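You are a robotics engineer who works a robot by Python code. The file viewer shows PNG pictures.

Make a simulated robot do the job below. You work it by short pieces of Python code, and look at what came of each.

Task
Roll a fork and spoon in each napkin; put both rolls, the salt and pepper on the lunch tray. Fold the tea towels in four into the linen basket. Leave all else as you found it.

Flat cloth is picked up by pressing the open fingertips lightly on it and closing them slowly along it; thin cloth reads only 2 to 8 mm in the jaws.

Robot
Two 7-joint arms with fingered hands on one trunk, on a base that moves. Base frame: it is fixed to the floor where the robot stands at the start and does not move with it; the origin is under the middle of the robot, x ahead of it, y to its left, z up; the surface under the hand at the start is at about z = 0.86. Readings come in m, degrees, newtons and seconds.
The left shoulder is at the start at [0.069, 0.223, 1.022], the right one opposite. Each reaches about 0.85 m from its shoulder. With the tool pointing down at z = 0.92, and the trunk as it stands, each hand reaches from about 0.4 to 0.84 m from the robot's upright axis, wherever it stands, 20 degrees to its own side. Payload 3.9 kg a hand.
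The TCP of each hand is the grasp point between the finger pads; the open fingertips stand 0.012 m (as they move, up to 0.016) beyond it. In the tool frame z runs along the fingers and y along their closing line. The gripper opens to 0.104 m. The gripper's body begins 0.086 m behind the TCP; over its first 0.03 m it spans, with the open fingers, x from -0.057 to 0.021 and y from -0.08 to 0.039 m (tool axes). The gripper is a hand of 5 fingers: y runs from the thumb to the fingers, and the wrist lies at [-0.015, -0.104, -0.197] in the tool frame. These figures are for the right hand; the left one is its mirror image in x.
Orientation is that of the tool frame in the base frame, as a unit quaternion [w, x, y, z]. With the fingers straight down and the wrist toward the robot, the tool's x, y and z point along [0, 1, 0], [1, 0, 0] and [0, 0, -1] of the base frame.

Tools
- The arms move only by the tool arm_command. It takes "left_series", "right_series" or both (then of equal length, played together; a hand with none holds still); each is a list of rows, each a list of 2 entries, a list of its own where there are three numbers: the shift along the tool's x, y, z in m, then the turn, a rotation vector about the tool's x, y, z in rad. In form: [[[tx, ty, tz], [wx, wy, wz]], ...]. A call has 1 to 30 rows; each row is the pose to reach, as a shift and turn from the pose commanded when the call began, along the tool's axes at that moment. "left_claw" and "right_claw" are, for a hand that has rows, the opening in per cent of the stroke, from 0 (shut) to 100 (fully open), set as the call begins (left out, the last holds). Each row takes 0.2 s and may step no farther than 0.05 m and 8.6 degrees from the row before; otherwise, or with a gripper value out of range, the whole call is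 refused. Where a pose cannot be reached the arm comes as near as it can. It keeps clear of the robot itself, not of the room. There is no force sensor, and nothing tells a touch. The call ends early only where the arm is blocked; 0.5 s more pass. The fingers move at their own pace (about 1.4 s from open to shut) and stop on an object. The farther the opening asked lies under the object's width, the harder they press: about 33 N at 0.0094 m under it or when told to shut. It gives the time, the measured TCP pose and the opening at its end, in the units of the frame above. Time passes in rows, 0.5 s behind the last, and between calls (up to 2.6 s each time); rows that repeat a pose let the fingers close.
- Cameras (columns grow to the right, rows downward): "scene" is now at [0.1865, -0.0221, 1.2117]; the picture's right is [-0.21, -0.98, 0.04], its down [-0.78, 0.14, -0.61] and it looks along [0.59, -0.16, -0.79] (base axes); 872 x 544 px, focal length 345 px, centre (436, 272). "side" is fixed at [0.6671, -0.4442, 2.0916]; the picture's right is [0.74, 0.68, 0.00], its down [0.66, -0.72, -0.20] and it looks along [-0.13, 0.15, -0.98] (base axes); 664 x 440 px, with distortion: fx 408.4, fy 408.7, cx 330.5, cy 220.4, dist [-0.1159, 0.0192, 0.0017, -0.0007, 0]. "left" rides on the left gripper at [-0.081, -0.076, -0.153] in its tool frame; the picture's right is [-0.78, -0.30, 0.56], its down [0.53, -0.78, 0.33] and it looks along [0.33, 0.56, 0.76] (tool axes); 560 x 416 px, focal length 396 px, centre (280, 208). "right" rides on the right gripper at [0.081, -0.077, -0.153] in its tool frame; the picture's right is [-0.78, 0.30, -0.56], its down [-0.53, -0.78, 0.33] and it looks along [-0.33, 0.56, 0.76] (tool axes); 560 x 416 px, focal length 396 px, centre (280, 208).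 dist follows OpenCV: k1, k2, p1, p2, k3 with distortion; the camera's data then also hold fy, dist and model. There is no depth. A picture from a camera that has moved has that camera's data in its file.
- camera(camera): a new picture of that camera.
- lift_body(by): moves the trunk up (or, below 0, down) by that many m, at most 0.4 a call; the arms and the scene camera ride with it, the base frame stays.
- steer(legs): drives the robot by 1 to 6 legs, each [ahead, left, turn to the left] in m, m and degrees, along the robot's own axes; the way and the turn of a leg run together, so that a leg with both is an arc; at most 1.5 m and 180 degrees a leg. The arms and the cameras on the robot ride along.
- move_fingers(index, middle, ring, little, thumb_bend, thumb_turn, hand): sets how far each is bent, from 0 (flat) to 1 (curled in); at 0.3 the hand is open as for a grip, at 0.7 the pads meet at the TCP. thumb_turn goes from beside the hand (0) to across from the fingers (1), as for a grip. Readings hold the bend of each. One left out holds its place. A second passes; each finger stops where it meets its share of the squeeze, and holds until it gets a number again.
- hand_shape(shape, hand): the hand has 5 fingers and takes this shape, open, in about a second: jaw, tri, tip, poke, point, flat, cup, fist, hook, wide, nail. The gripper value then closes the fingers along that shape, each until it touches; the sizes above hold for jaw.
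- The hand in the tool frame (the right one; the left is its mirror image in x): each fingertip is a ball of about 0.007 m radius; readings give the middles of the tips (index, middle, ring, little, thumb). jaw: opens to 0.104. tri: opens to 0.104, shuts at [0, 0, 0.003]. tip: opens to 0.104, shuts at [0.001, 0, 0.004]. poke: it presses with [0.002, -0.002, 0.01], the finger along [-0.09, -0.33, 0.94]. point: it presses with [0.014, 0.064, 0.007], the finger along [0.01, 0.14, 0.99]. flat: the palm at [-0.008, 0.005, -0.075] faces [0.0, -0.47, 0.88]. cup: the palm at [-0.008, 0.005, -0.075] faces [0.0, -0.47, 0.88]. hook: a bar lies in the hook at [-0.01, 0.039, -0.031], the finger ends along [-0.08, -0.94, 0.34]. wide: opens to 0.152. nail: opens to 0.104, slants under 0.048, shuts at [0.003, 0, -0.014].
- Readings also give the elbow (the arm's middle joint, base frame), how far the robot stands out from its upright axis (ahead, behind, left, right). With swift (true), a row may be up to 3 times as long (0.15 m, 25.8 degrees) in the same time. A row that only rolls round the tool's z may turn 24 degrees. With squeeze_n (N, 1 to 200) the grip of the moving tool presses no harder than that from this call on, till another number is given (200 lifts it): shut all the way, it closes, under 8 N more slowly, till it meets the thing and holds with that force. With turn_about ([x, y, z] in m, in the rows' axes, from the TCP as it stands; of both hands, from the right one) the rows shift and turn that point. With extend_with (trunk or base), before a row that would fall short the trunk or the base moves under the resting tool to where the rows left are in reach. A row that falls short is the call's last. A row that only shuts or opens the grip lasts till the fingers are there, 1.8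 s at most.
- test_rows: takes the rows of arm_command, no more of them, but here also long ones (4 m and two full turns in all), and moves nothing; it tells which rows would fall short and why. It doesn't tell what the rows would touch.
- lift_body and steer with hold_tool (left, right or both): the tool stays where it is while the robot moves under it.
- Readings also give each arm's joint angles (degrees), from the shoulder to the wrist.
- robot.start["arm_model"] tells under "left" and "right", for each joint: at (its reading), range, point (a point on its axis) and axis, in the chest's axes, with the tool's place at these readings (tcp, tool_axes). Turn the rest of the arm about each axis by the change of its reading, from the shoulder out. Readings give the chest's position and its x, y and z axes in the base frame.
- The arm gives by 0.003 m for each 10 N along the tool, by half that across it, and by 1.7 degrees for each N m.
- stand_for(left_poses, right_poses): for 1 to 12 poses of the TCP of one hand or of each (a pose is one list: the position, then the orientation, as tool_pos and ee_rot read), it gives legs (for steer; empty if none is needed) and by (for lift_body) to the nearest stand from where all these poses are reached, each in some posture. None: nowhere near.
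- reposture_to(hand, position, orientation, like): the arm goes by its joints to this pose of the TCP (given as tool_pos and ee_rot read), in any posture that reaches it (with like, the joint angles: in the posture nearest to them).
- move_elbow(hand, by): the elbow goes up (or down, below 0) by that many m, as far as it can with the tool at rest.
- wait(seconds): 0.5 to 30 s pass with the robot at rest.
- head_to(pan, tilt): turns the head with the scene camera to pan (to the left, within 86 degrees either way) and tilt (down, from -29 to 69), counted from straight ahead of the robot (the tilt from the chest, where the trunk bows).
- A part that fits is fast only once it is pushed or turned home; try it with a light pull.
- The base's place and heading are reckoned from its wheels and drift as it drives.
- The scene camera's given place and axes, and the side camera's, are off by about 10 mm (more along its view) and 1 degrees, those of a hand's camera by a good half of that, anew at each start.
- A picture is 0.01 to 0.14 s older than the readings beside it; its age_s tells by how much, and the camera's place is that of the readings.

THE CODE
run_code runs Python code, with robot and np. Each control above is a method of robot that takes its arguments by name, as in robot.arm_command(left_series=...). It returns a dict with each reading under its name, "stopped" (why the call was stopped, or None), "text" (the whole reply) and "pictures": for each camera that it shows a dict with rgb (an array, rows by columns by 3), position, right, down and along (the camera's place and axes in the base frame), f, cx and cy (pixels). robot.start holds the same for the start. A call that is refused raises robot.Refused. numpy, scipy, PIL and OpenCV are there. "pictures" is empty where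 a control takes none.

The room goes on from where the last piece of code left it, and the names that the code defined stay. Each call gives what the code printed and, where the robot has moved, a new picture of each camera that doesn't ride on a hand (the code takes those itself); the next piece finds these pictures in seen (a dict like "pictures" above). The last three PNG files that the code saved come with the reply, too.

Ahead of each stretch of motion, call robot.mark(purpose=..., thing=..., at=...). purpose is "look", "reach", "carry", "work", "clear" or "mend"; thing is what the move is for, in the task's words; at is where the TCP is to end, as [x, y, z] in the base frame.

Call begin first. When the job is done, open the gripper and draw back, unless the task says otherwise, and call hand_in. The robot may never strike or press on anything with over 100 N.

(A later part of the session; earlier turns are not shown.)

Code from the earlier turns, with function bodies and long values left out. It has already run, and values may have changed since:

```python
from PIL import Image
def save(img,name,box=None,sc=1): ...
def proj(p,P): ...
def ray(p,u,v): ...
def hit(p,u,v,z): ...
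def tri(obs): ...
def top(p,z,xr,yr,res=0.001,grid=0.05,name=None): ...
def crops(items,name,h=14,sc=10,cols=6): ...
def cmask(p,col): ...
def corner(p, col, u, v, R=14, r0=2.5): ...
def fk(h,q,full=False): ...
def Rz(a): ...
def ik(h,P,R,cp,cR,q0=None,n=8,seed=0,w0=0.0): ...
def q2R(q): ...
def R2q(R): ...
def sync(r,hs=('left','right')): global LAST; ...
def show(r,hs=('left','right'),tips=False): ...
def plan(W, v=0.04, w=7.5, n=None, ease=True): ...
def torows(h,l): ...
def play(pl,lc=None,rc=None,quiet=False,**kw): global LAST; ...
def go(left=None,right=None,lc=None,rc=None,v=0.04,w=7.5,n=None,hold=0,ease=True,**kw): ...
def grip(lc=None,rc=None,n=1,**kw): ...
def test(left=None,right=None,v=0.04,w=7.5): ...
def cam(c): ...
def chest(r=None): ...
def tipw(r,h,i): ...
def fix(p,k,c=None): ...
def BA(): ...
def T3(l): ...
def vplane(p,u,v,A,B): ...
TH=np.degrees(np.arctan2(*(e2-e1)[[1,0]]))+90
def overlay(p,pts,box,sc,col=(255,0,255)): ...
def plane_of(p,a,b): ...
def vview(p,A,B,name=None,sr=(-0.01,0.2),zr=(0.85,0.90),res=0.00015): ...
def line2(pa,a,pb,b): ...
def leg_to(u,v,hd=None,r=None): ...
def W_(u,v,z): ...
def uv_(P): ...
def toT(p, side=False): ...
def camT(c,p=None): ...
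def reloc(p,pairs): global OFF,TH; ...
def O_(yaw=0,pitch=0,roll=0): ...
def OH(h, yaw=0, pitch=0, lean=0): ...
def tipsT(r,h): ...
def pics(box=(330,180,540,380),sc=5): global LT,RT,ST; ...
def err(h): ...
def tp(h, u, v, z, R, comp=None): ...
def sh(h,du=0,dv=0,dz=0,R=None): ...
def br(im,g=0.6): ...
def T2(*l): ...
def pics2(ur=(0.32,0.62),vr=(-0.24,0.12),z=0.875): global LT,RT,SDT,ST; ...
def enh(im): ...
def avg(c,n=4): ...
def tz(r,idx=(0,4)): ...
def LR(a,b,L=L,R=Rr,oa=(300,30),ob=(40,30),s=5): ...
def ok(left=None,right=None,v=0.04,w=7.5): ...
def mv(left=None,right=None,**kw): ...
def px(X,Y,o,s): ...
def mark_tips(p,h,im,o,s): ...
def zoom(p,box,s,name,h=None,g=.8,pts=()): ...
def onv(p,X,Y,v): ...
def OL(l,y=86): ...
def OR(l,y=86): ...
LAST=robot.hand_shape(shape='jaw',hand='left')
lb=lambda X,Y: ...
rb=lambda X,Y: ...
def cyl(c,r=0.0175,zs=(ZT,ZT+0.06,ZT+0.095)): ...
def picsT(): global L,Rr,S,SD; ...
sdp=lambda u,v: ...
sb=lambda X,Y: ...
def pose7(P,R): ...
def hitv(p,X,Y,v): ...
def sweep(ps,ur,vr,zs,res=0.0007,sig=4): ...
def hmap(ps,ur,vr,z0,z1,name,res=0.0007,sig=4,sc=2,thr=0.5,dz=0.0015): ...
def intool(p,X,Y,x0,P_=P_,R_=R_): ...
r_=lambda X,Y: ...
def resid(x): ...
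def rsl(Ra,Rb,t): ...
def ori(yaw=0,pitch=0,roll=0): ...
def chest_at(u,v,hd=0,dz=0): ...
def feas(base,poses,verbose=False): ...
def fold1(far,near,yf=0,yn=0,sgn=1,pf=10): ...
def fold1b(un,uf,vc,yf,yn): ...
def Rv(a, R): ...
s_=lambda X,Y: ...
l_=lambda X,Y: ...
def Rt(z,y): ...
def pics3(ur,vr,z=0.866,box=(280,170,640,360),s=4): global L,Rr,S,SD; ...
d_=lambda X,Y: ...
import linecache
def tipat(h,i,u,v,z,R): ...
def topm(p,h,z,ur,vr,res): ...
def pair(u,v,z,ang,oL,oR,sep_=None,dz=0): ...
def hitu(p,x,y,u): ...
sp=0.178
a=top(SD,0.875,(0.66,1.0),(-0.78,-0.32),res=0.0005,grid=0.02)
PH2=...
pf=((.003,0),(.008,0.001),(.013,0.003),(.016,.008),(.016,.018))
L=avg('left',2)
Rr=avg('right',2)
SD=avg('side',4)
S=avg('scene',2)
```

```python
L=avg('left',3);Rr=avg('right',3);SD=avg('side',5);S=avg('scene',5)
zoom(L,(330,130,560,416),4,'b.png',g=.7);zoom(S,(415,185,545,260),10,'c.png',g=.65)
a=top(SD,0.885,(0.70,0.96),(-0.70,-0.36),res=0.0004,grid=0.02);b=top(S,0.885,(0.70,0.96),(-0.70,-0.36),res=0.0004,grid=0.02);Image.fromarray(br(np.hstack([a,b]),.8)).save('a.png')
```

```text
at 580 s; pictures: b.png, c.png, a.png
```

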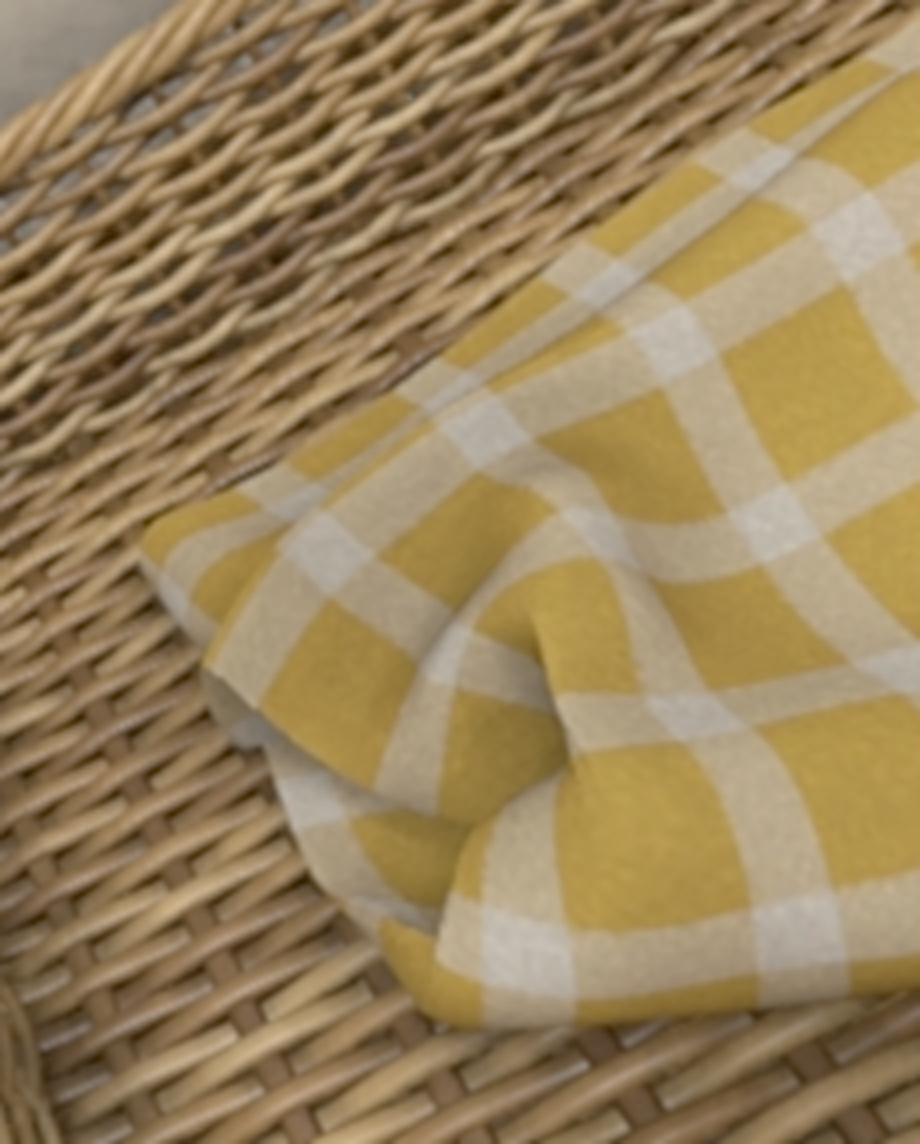

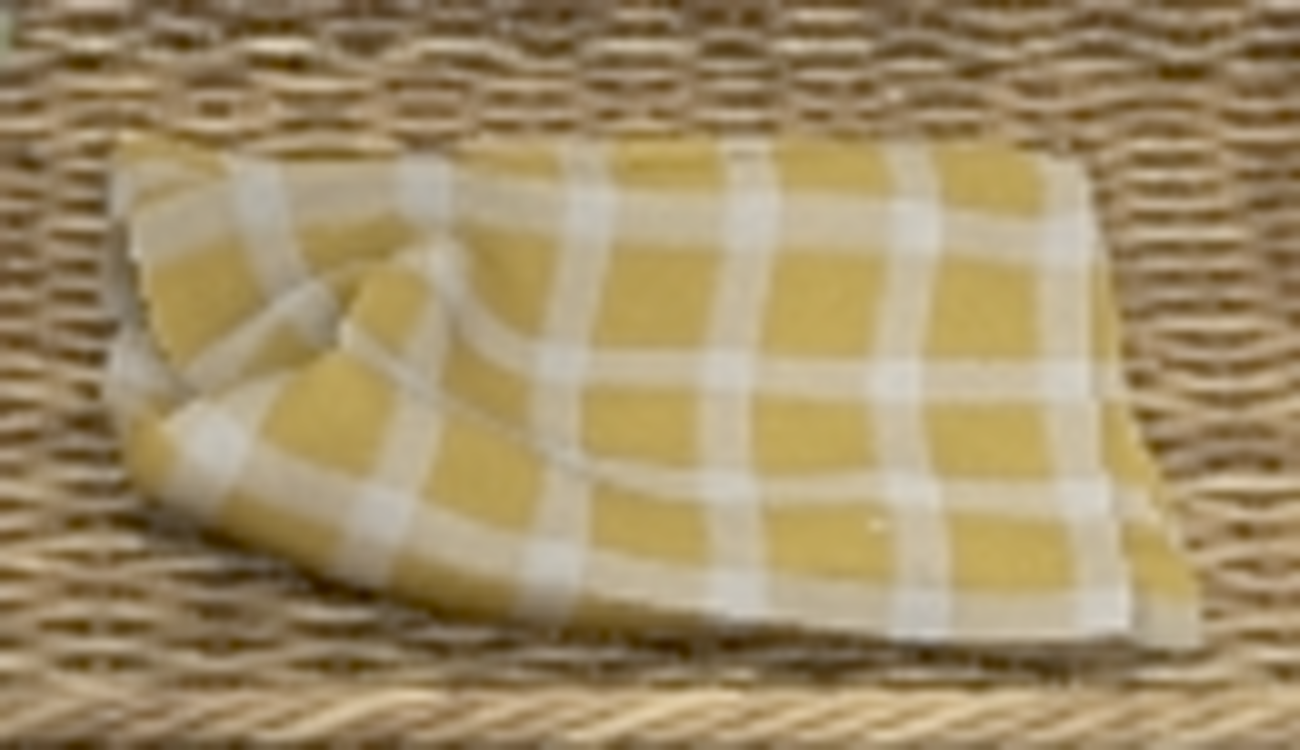

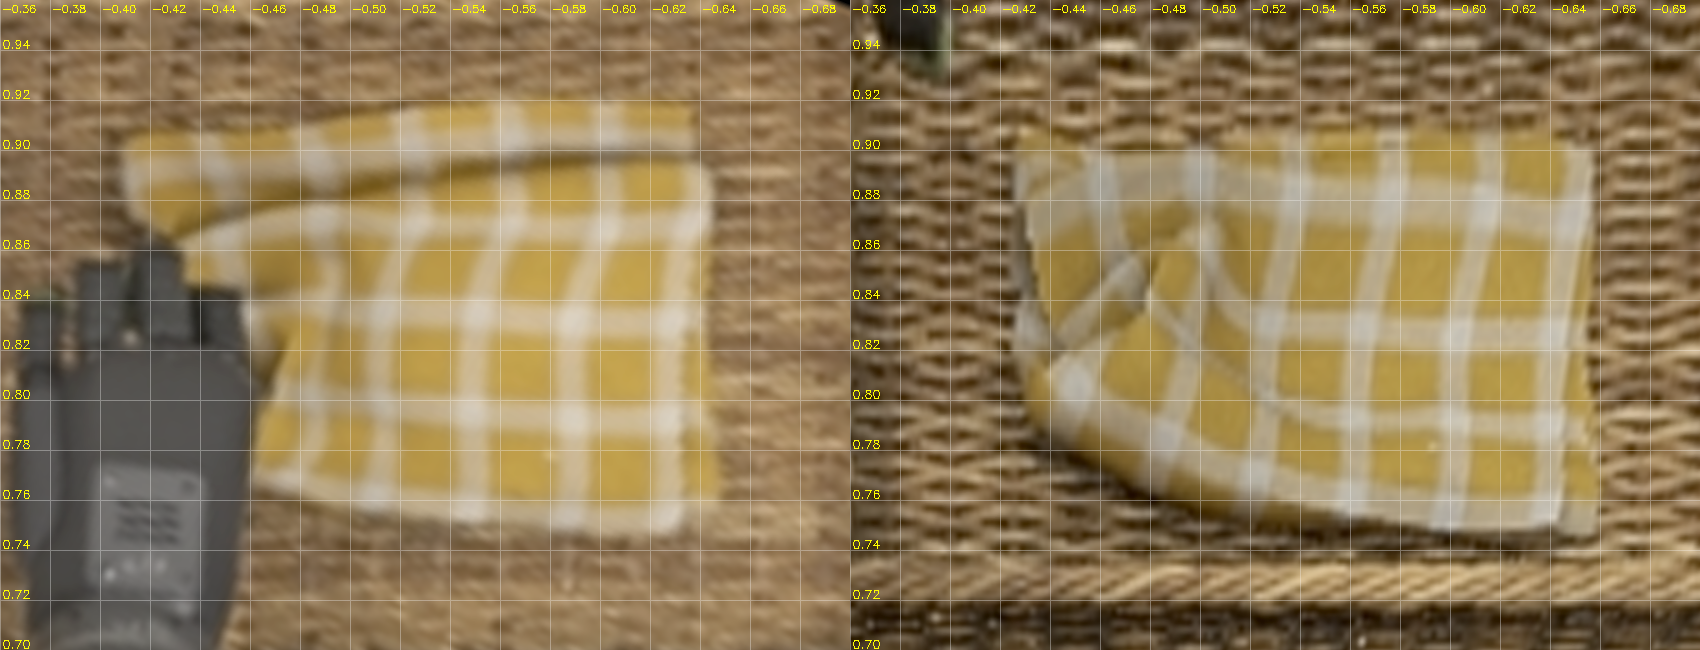

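```python
for n,a,b in(('A',(325,555),(260,200)),('B',(485,430),(425,190)),('C',(595,530),(440,258)),('D',(445,655),(315,305)),('E',(690,715),(415,390)),('F',(525,950),(215,450)),('G',(800,940),(380,520)),('H',(775,530),(560,365)),('cor',(205,665),(130,235)),('low',(140,540),(115,145)),('I',(675,345),(590,205)),('peak',(560,720),(345,335))):
    print(n,end=' ');T2((L,*px(*a,(330,130),4)),(S,*px(*b,(415,185),10)))
zoom(Rr,(0,110,260,416),4,'b.png',g=.7);zoom(SD,(165,335,275,425),12,'a.png',g=.7);
```

```text
A [ 0.8634 -0.458   0.904 ] [[2.5, -1.3], [-0.9, -0.0]]
B [ 0.8733 -0.4966  0.898 ] [[1.6, -1.5], [-0.7, 0.2]]
C [ 0.835  -0.4972  0.9119] [[2.1, -1.9], [-0.8, 0.2]]
D [ 0.8378 -0.4678  0.8958] [[5.5, -3.1], [-2.0, -0.0]]
E [ 0.8046 -0.4908  0.9016] [[2.7, -2.1], [-1.0, 0.2]]
F [ 0.7842 -0.4478  0.9042] [[2.5, -1.1], [-0.8, -0.1]]
G [ 0.7703 -0.4822  0.8971] [[3.1, -2.0], [-1.0, 0.1]]
H [ 0.8372 -0.5269  0.8775] [[1.9, -2.1], [-0.8, 0.3]]
cor [ 0.8601 -0.4278  0.8973] [[3.8, -1.1], [-1.3, -0.4]]
low [ 0.904  -0.4259  0.8855] [[0.9, -0.3], [-0.3, -0.1]]
I [ 0.8684 -0.5339  0.8973] [[1.7, -2.5], [-0.9, 0.4]]
peak [ 0.8078 -0.4741  0.9148] [[4.3, -2.7], [-1.5, 0.1]]
at 580 s; pictures: b.png, a.png
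```

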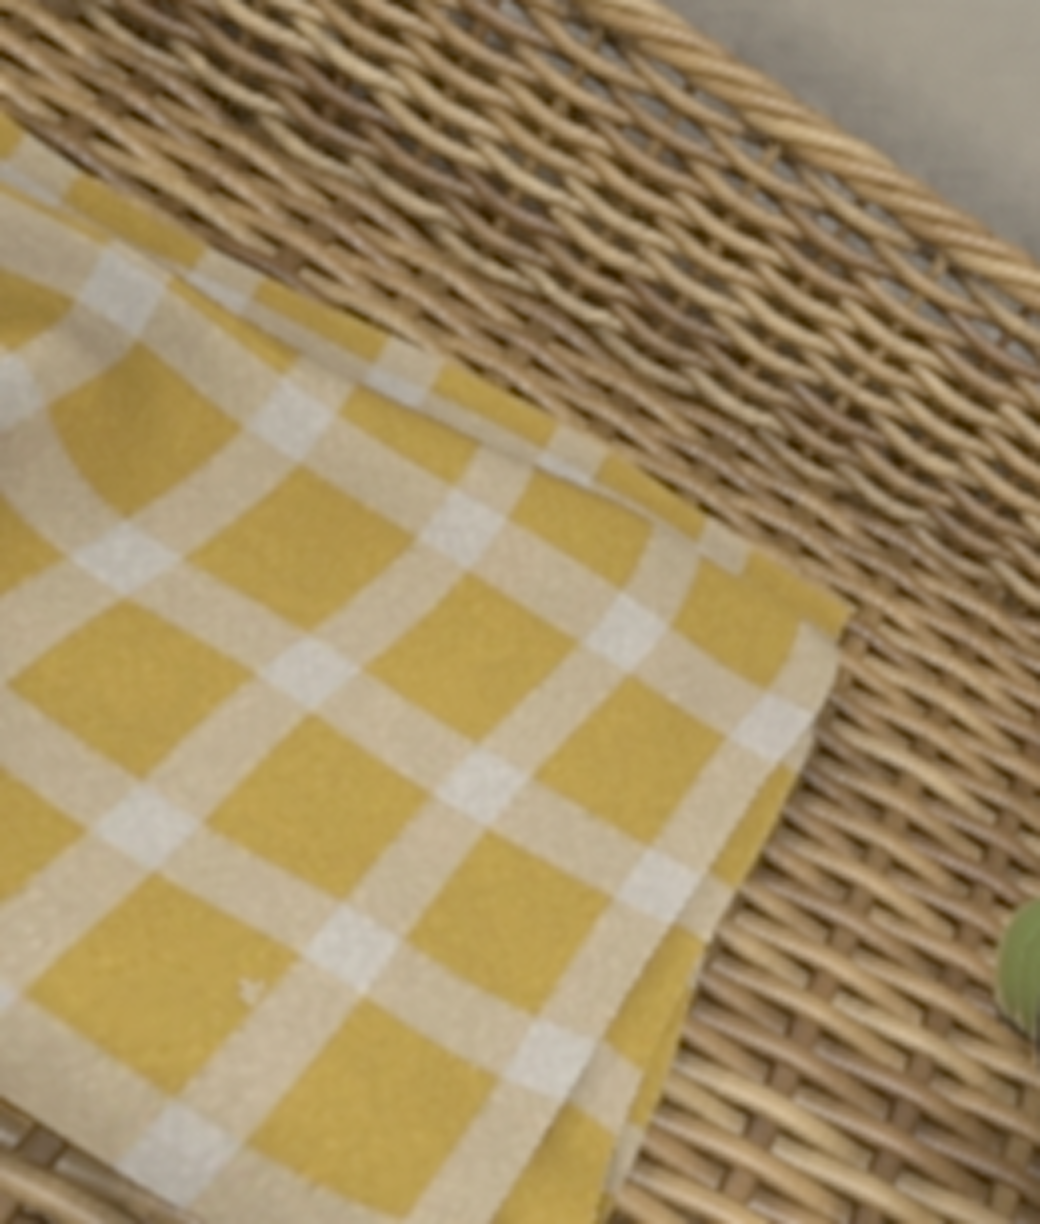

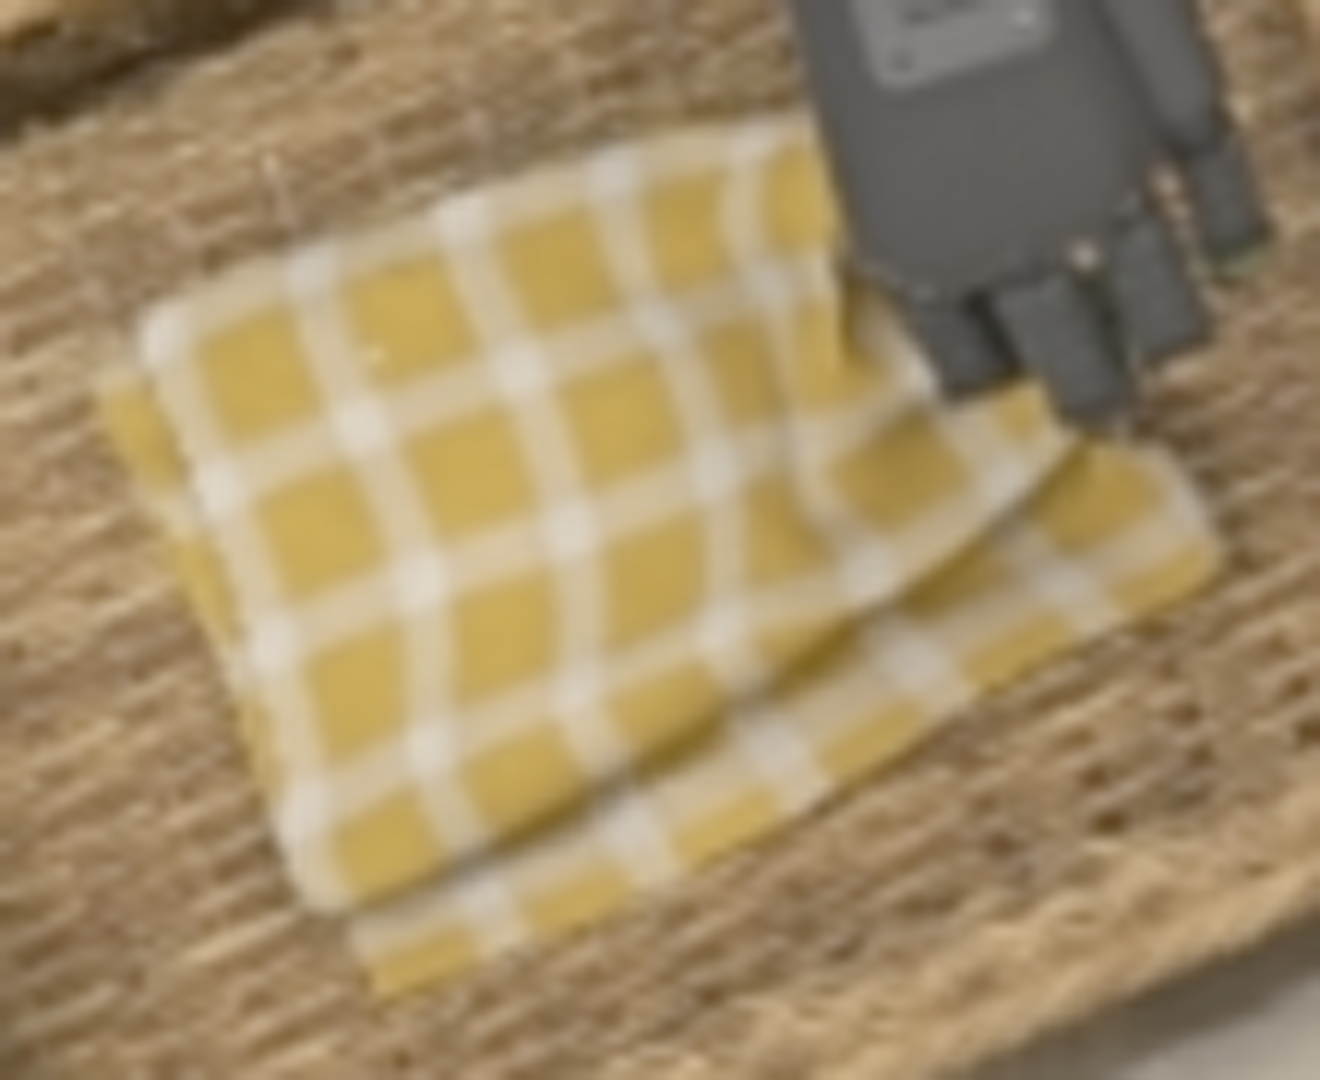

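```python
Rs=OH('left',-2,2,-2)
Ps=W_(0.817,-0.463,0.887)
robot.mark(purpose='mend',thing='rumple in the yellow tea towel',at=Ps.tolist())
r=mv([(W_(0.815,-0.455,0.955),OH('left',0,5,-3)),(Ps+[0,0,0.02],Rs),(Ps,Rs)],[(W_(0.76,-0.70,1.05),OH('right',10,15,-6))]*3,lc=45,v=[0.025,0.014,0.007],quiet=True)
print((Rz(-TH)@err('left')).round(4),[uv_(tipw(LAST,'left',i)).round(4).tolist() for i in (0,1,2,4)])
L=avg('left',2);S=avg('scene',2);save(br(L['rgb'],.7),'b.png',sc=2.2);zoom(S,(400,150,560,270),8,'c.png',g=.65);
```

```text
[ 0.0001 -0.0022  0.0005] [[0.8479, -0.471, 0.8846], [0.8479, -0.4532, 0.8838], [0.847, -0.4367, 0.8875], [0.7858, -0.4659, 0.883]]
at 583 s; pictures: scene, side, b.png, c.png
```

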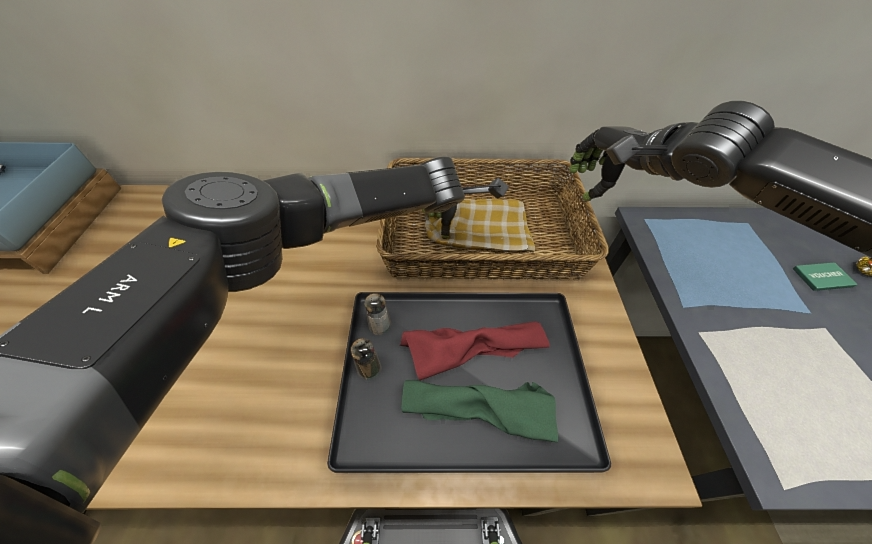

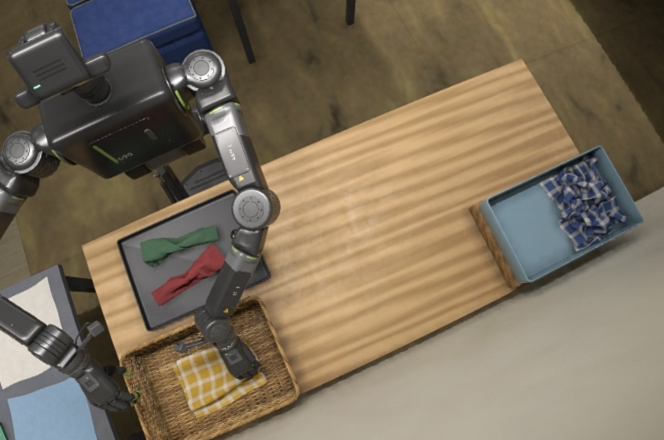

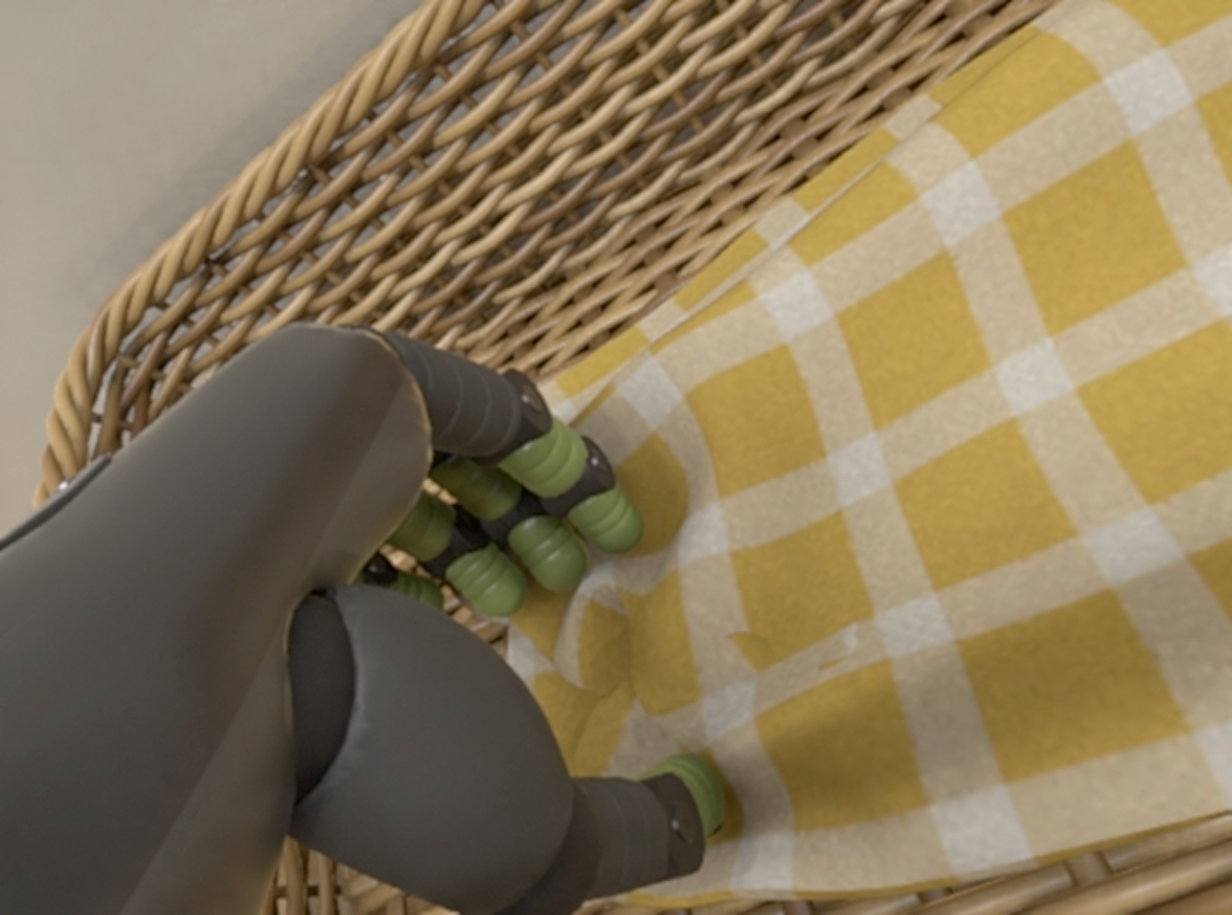

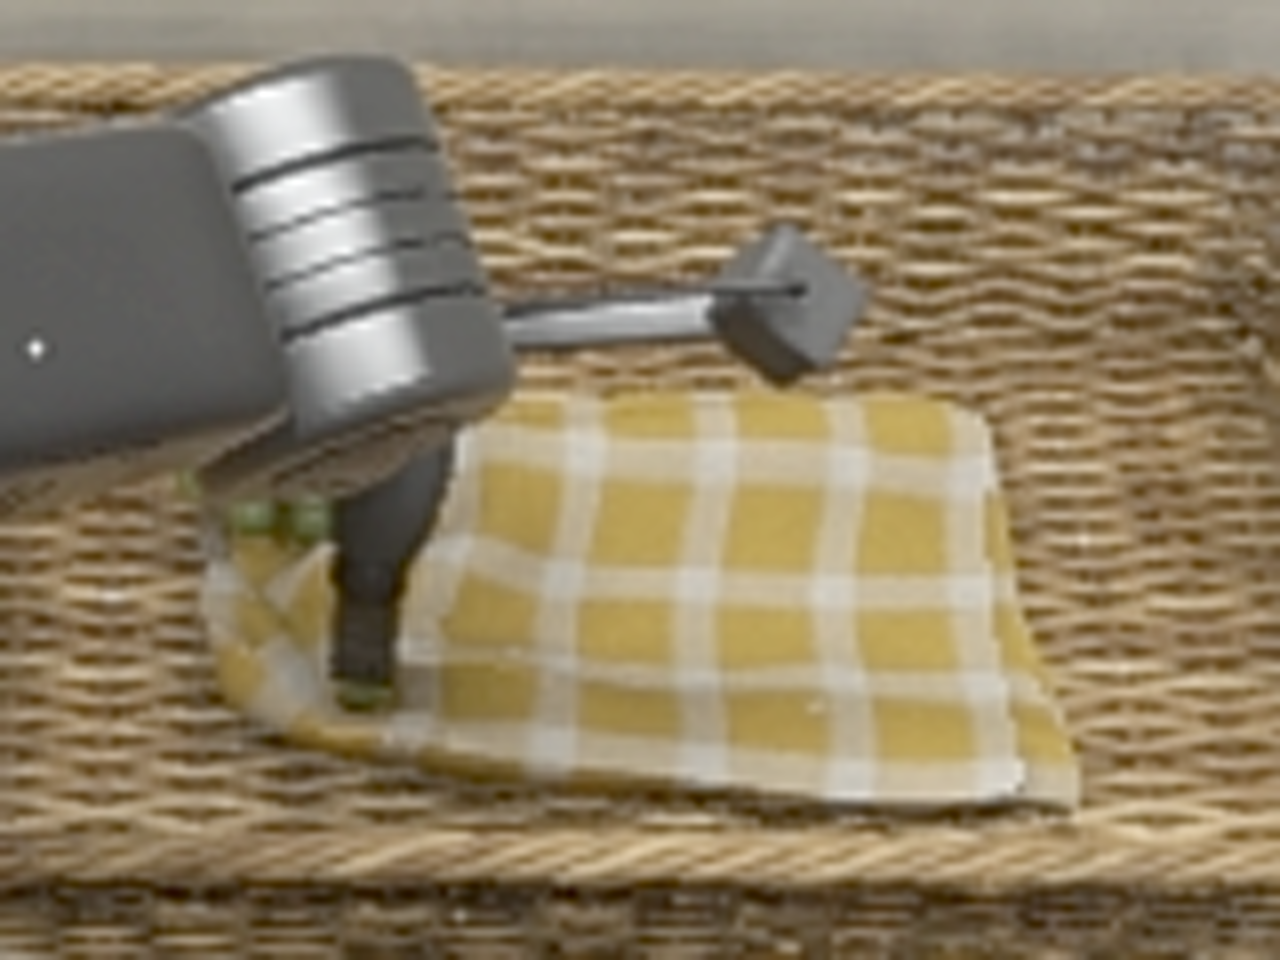

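```python
r=play({'left':[sh('left',a_,b_,c_) for a_,b_,c_ in((.003,0,-.003),(.007,.001,-.004),(.011,.002,-.004),(.014,.003,-.004))]},70,None,quiet=True)
print((Rz(-TH)@err('left')).round(4),[uv_(tipw(LAST,'left',i)).round(4).tolist() for i in (0,1,2,4)])
L=avg('left',1);save(br(L['rgb'],.7),'a.png',sc=2.2)
robot.mark(purpose='clear',thing='yellow tea towel',at=W_(0.76,-0.36,1.05).tolist())
r=mv([sh('left',0,0,0.03),(W_(0.80,-0.42,1.0),OH('left',3,10,-4)),(W_(0.76,-0.35,1.06),OH('left',5,20,-4))],None,v=[0.014,0.03,0.03],quiet=True)
L=avg('left',2);S=avg('scene',3);SD=avg('side',4);zoom(SD,(165,335,275,425),12,'b.png',g=.7);zoom(S,(415,185,545,260),10,'c.png',g=.65);
```

```text
[-0.0003 -0.0027  0.0008] [[0.8694, -0.4668, 0.881], [0.8701, -0.4501, 0.8817], [0.8682, -0.4329, 0.8838], [0.7972, -0.4635, 0.8797]]
at 587 s; pictures: scene, side, a.png, b.png, c.png
```

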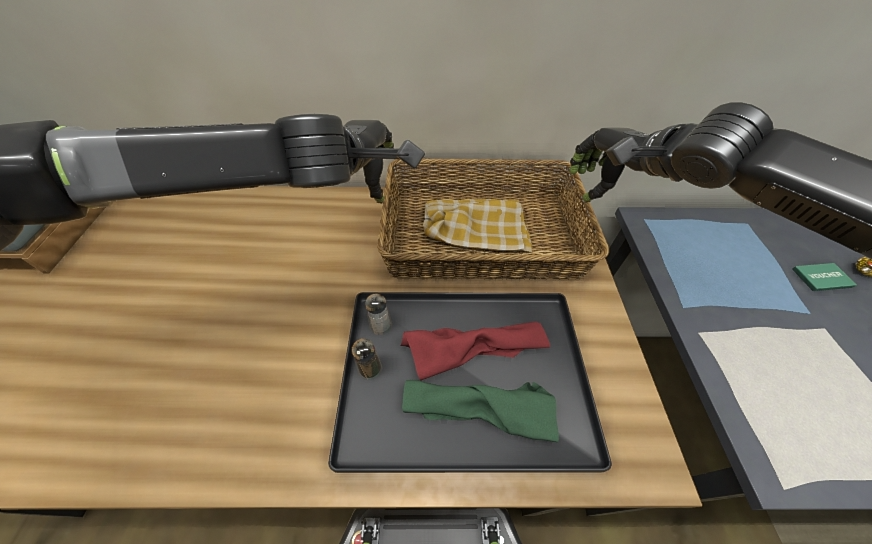

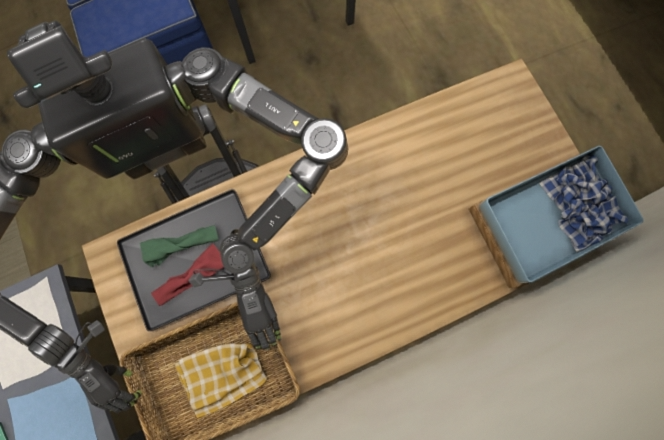

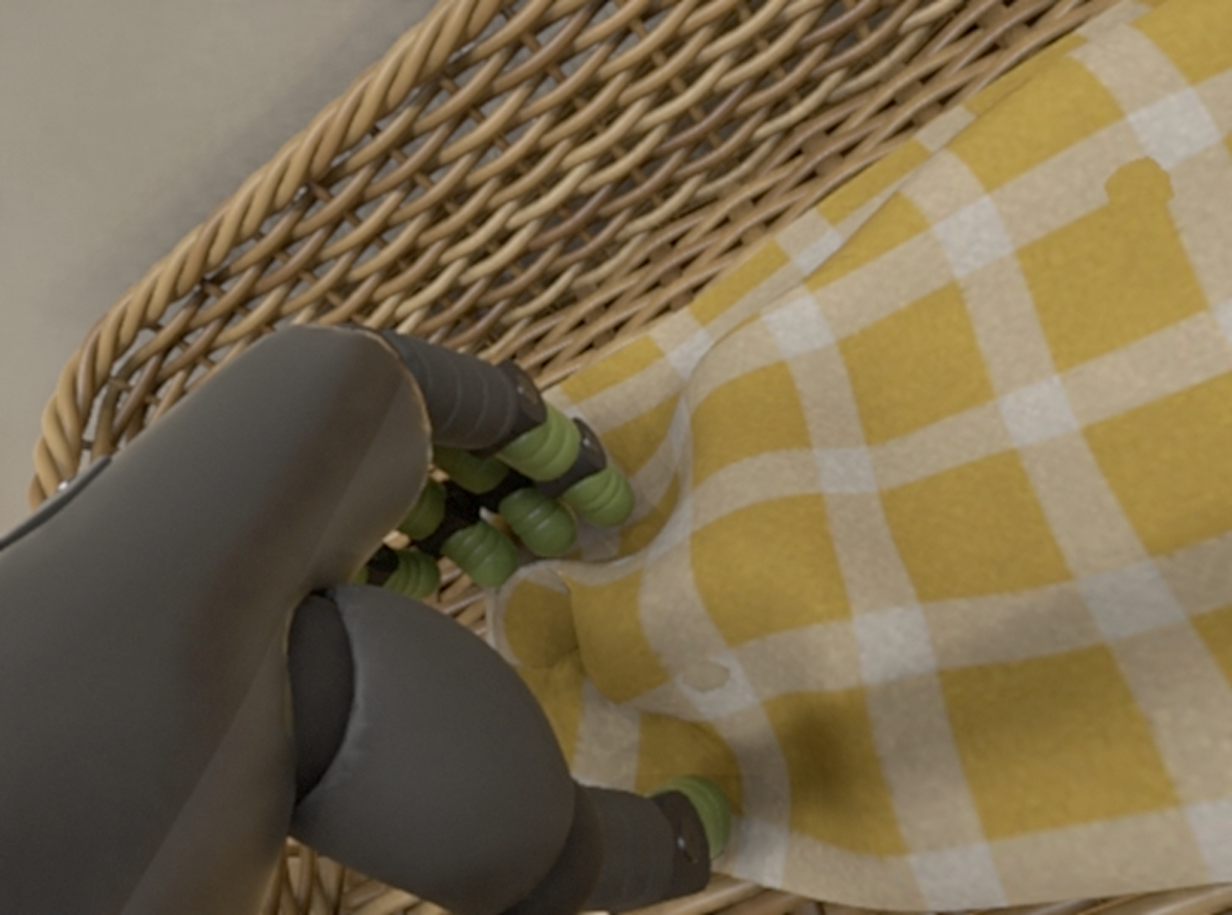

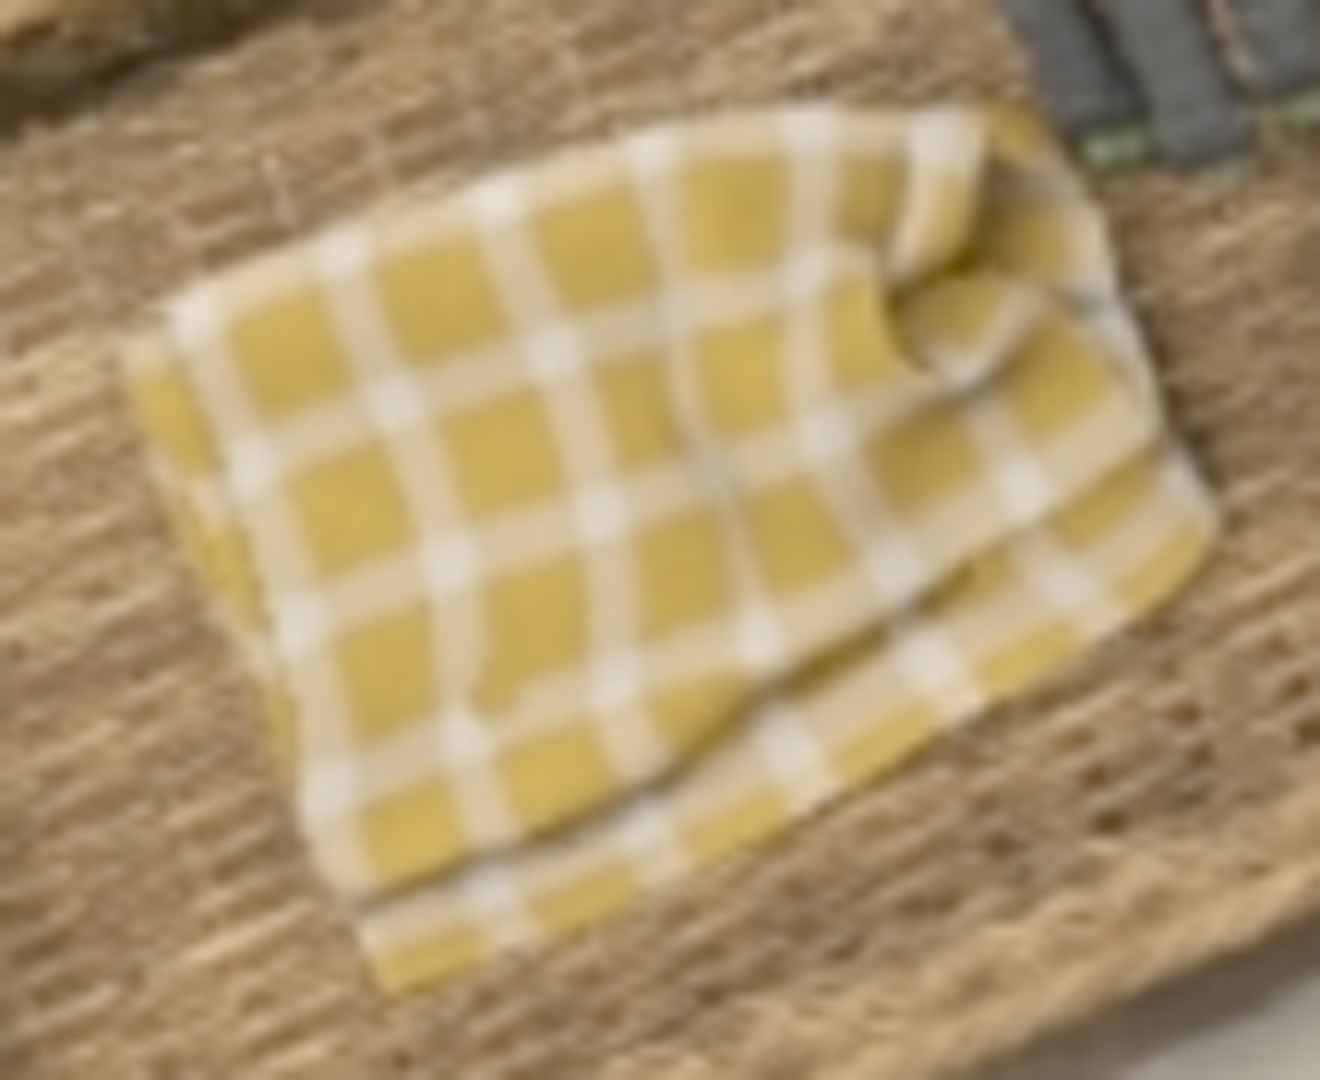

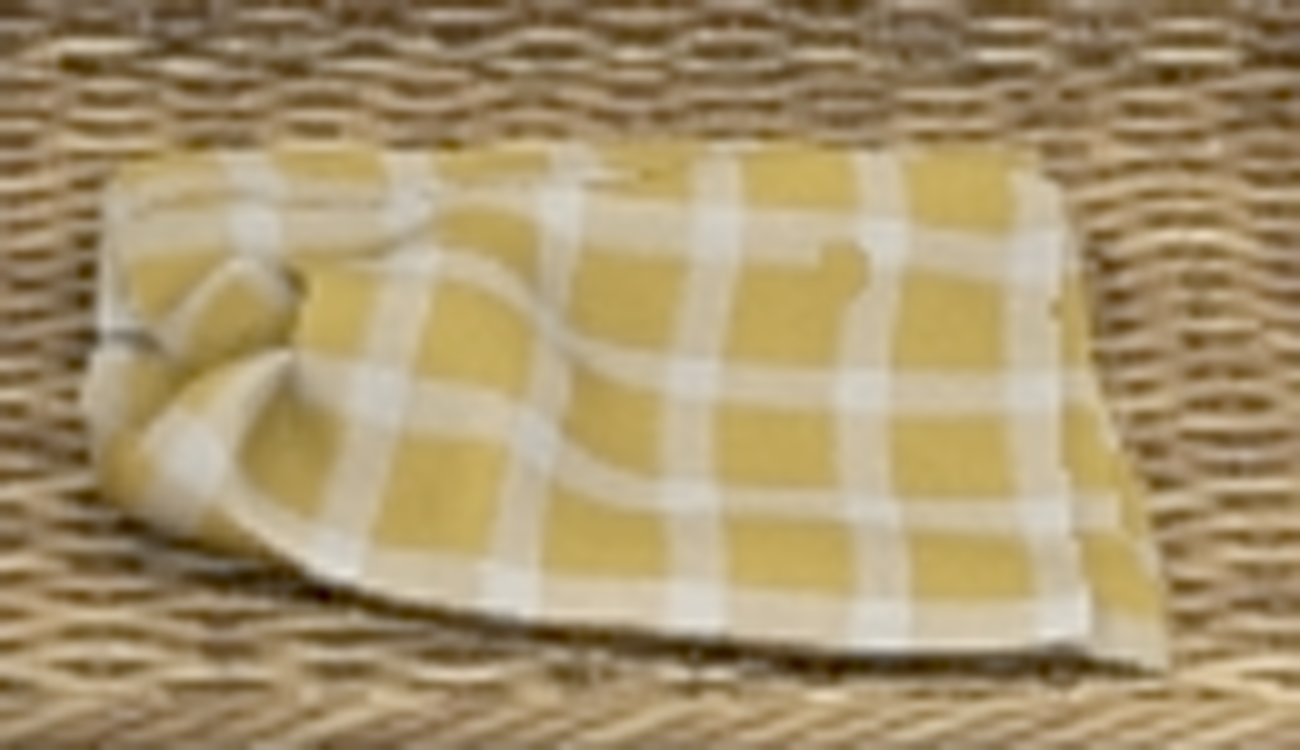

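```python
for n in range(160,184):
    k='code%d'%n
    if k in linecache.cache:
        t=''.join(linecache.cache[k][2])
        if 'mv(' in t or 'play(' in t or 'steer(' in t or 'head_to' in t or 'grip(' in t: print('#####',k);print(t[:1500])
SD=avg('side',6);zoom(SD,(520,135,660,270),9,'a.png',g=.65);
```

```text
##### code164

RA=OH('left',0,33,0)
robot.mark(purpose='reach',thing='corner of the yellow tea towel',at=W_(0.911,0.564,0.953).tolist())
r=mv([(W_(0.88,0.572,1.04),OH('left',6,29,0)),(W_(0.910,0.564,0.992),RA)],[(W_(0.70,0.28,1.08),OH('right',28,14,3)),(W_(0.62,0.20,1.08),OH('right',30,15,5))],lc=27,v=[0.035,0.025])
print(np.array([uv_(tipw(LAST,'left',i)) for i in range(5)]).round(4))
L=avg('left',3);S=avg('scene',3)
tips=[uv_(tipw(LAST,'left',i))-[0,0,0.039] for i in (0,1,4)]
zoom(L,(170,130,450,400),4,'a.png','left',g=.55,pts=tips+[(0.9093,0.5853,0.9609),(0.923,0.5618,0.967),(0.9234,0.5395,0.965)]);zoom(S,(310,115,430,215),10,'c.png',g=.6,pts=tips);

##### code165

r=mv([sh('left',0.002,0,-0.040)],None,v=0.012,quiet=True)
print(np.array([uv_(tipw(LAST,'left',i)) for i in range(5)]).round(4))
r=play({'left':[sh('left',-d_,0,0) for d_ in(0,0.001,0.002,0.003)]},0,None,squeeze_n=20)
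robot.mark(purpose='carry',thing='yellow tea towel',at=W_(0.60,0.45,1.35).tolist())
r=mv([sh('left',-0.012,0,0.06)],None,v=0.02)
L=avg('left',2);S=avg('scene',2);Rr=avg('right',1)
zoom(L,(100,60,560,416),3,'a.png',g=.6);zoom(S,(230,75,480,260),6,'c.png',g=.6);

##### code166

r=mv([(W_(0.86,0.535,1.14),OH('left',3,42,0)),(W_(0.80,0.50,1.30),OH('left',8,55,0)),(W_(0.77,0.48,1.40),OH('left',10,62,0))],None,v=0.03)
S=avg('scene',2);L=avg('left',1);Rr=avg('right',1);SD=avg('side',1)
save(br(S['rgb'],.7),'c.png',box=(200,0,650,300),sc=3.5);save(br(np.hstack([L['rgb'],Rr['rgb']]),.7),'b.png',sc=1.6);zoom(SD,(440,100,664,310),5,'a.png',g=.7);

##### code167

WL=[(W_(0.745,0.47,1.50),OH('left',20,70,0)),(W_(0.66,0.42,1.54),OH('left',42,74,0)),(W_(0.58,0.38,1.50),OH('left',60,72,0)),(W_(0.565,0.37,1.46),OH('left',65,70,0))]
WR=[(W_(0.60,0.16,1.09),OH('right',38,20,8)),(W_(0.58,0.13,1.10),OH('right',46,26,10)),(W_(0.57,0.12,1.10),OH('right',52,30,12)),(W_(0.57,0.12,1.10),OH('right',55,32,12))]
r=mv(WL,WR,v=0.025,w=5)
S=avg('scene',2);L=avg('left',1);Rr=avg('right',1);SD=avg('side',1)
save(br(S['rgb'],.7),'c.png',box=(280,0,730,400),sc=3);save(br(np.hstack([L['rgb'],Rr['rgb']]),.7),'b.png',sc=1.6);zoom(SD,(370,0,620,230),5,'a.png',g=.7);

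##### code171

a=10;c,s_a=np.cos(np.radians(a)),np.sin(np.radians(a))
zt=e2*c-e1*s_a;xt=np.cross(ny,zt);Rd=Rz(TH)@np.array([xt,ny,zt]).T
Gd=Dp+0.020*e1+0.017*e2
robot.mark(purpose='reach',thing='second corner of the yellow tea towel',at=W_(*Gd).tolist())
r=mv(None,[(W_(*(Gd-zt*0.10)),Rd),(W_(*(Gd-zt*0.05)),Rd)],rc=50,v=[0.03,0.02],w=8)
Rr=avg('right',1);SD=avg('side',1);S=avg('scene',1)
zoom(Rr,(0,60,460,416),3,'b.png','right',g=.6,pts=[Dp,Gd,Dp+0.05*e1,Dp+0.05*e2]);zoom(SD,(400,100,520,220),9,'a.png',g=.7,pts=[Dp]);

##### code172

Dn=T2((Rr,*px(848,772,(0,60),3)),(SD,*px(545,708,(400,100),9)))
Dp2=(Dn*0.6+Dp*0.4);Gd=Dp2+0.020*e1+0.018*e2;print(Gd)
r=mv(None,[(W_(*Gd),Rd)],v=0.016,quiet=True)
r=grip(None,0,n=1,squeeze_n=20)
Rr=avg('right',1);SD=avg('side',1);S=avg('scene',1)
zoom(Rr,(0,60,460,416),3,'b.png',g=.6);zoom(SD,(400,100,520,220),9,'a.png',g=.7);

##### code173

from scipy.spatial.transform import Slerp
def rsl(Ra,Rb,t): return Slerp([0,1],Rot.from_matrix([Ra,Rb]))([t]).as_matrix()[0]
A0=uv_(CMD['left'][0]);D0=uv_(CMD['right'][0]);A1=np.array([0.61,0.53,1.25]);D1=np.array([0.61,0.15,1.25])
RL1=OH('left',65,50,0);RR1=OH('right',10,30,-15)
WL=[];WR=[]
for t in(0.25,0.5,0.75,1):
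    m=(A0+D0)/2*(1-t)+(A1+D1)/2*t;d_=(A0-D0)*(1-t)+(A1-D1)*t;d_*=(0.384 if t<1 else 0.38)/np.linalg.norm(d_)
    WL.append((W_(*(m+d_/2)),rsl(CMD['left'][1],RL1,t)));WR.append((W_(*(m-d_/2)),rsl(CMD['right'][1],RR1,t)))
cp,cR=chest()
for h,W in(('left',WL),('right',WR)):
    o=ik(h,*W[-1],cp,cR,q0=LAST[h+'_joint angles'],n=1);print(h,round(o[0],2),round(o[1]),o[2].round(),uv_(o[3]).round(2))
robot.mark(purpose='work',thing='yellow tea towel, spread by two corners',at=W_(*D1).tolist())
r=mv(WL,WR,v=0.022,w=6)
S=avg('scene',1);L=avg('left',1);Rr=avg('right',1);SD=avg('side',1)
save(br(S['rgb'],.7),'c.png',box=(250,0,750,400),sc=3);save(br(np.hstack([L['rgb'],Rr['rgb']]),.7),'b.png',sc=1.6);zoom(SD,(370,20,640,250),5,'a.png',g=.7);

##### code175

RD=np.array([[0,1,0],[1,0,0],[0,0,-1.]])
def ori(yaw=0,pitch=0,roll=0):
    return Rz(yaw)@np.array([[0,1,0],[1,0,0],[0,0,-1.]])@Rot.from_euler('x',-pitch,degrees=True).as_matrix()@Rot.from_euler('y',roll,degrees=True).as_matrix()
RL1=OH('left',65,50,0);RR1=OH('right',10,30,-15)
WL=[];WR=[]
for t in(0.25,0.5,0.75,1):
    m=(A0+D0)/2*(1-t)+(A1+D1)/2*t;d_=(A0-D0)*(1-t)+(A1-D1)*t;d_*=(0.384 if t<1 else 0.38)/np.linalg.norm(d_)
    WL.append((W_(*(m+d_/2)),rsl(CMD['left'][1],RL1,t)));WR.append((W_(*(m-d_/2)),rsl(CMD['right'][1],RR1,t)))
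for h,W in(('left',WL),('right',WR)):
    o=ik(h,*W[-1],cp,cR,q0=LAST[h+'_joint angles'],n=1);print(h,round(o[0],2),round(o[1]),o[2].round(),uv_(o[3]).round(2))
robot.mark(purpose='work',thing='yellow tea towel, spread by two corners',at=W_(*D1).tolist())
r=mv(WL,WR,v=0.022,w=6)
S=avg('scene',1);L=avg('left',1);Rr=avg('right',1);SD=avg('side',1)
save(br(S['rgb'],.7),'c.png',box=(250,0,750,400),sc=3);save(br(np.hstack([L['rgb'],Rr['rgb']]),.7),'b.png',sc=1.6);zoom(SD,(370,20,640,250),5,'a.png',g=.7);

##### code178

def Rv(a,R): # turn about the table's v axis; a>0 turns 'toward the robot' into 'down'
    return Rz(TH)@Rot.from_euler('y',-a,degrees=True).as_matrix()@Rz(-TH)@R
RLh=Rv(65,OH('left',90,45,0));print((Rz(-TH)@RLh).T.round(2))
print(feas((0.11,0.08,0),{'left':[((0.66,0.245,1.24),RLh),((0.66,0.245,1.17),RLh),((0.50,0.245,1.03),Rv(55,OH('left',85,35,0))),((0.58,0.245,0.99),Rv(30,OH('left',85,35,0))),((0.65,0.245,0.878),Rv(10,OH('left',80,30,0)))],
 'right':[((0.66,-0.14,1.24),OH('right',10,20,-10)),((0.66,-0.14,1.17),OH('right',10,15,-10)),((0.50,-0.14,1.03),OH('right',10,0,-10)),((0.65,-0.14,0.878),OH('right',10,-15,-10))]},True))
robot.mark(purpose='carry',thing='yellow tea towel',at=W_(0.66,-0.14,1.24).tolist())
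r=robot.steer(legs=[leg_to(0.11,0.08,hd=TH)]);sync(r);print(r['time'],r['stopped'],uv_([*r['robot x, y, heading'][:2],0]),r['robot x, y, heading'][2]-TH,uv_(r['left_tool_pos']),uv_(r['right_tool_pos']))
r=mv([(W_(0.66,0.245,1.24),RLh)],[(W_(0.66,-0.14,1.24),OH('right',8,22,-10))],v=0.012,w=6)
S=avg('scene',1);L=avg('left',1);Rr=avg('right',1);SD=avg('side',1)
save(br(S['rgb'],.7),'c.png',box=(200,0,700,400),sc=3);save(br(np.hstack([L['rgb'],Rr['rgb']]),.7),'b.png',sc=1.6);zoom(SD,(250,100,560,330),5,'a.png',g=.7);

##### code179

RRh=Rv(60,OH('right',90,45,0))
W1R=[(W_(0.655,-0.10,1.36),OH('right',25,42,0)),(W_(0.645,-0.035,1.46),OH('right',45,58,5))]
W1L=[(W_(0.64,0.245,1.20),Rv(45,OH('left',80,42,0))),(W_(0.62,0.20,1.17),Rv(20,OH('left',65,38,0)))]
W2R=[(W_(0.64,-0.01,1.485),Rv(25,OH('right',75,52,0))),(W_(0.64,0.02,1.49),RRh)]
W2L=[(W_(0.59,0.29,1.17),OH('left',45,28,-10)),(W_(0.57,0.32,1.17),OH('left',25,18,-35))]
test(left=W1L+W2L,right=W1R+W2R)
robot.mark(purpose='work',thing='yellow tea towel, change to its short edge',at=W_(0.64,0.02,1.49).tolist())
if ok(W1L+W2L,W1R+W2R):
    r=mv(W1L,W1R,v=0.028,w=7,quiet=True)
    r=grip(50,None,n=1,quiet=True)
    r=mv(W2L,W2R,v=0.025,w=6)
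at 587 s; pictures: a.png
```

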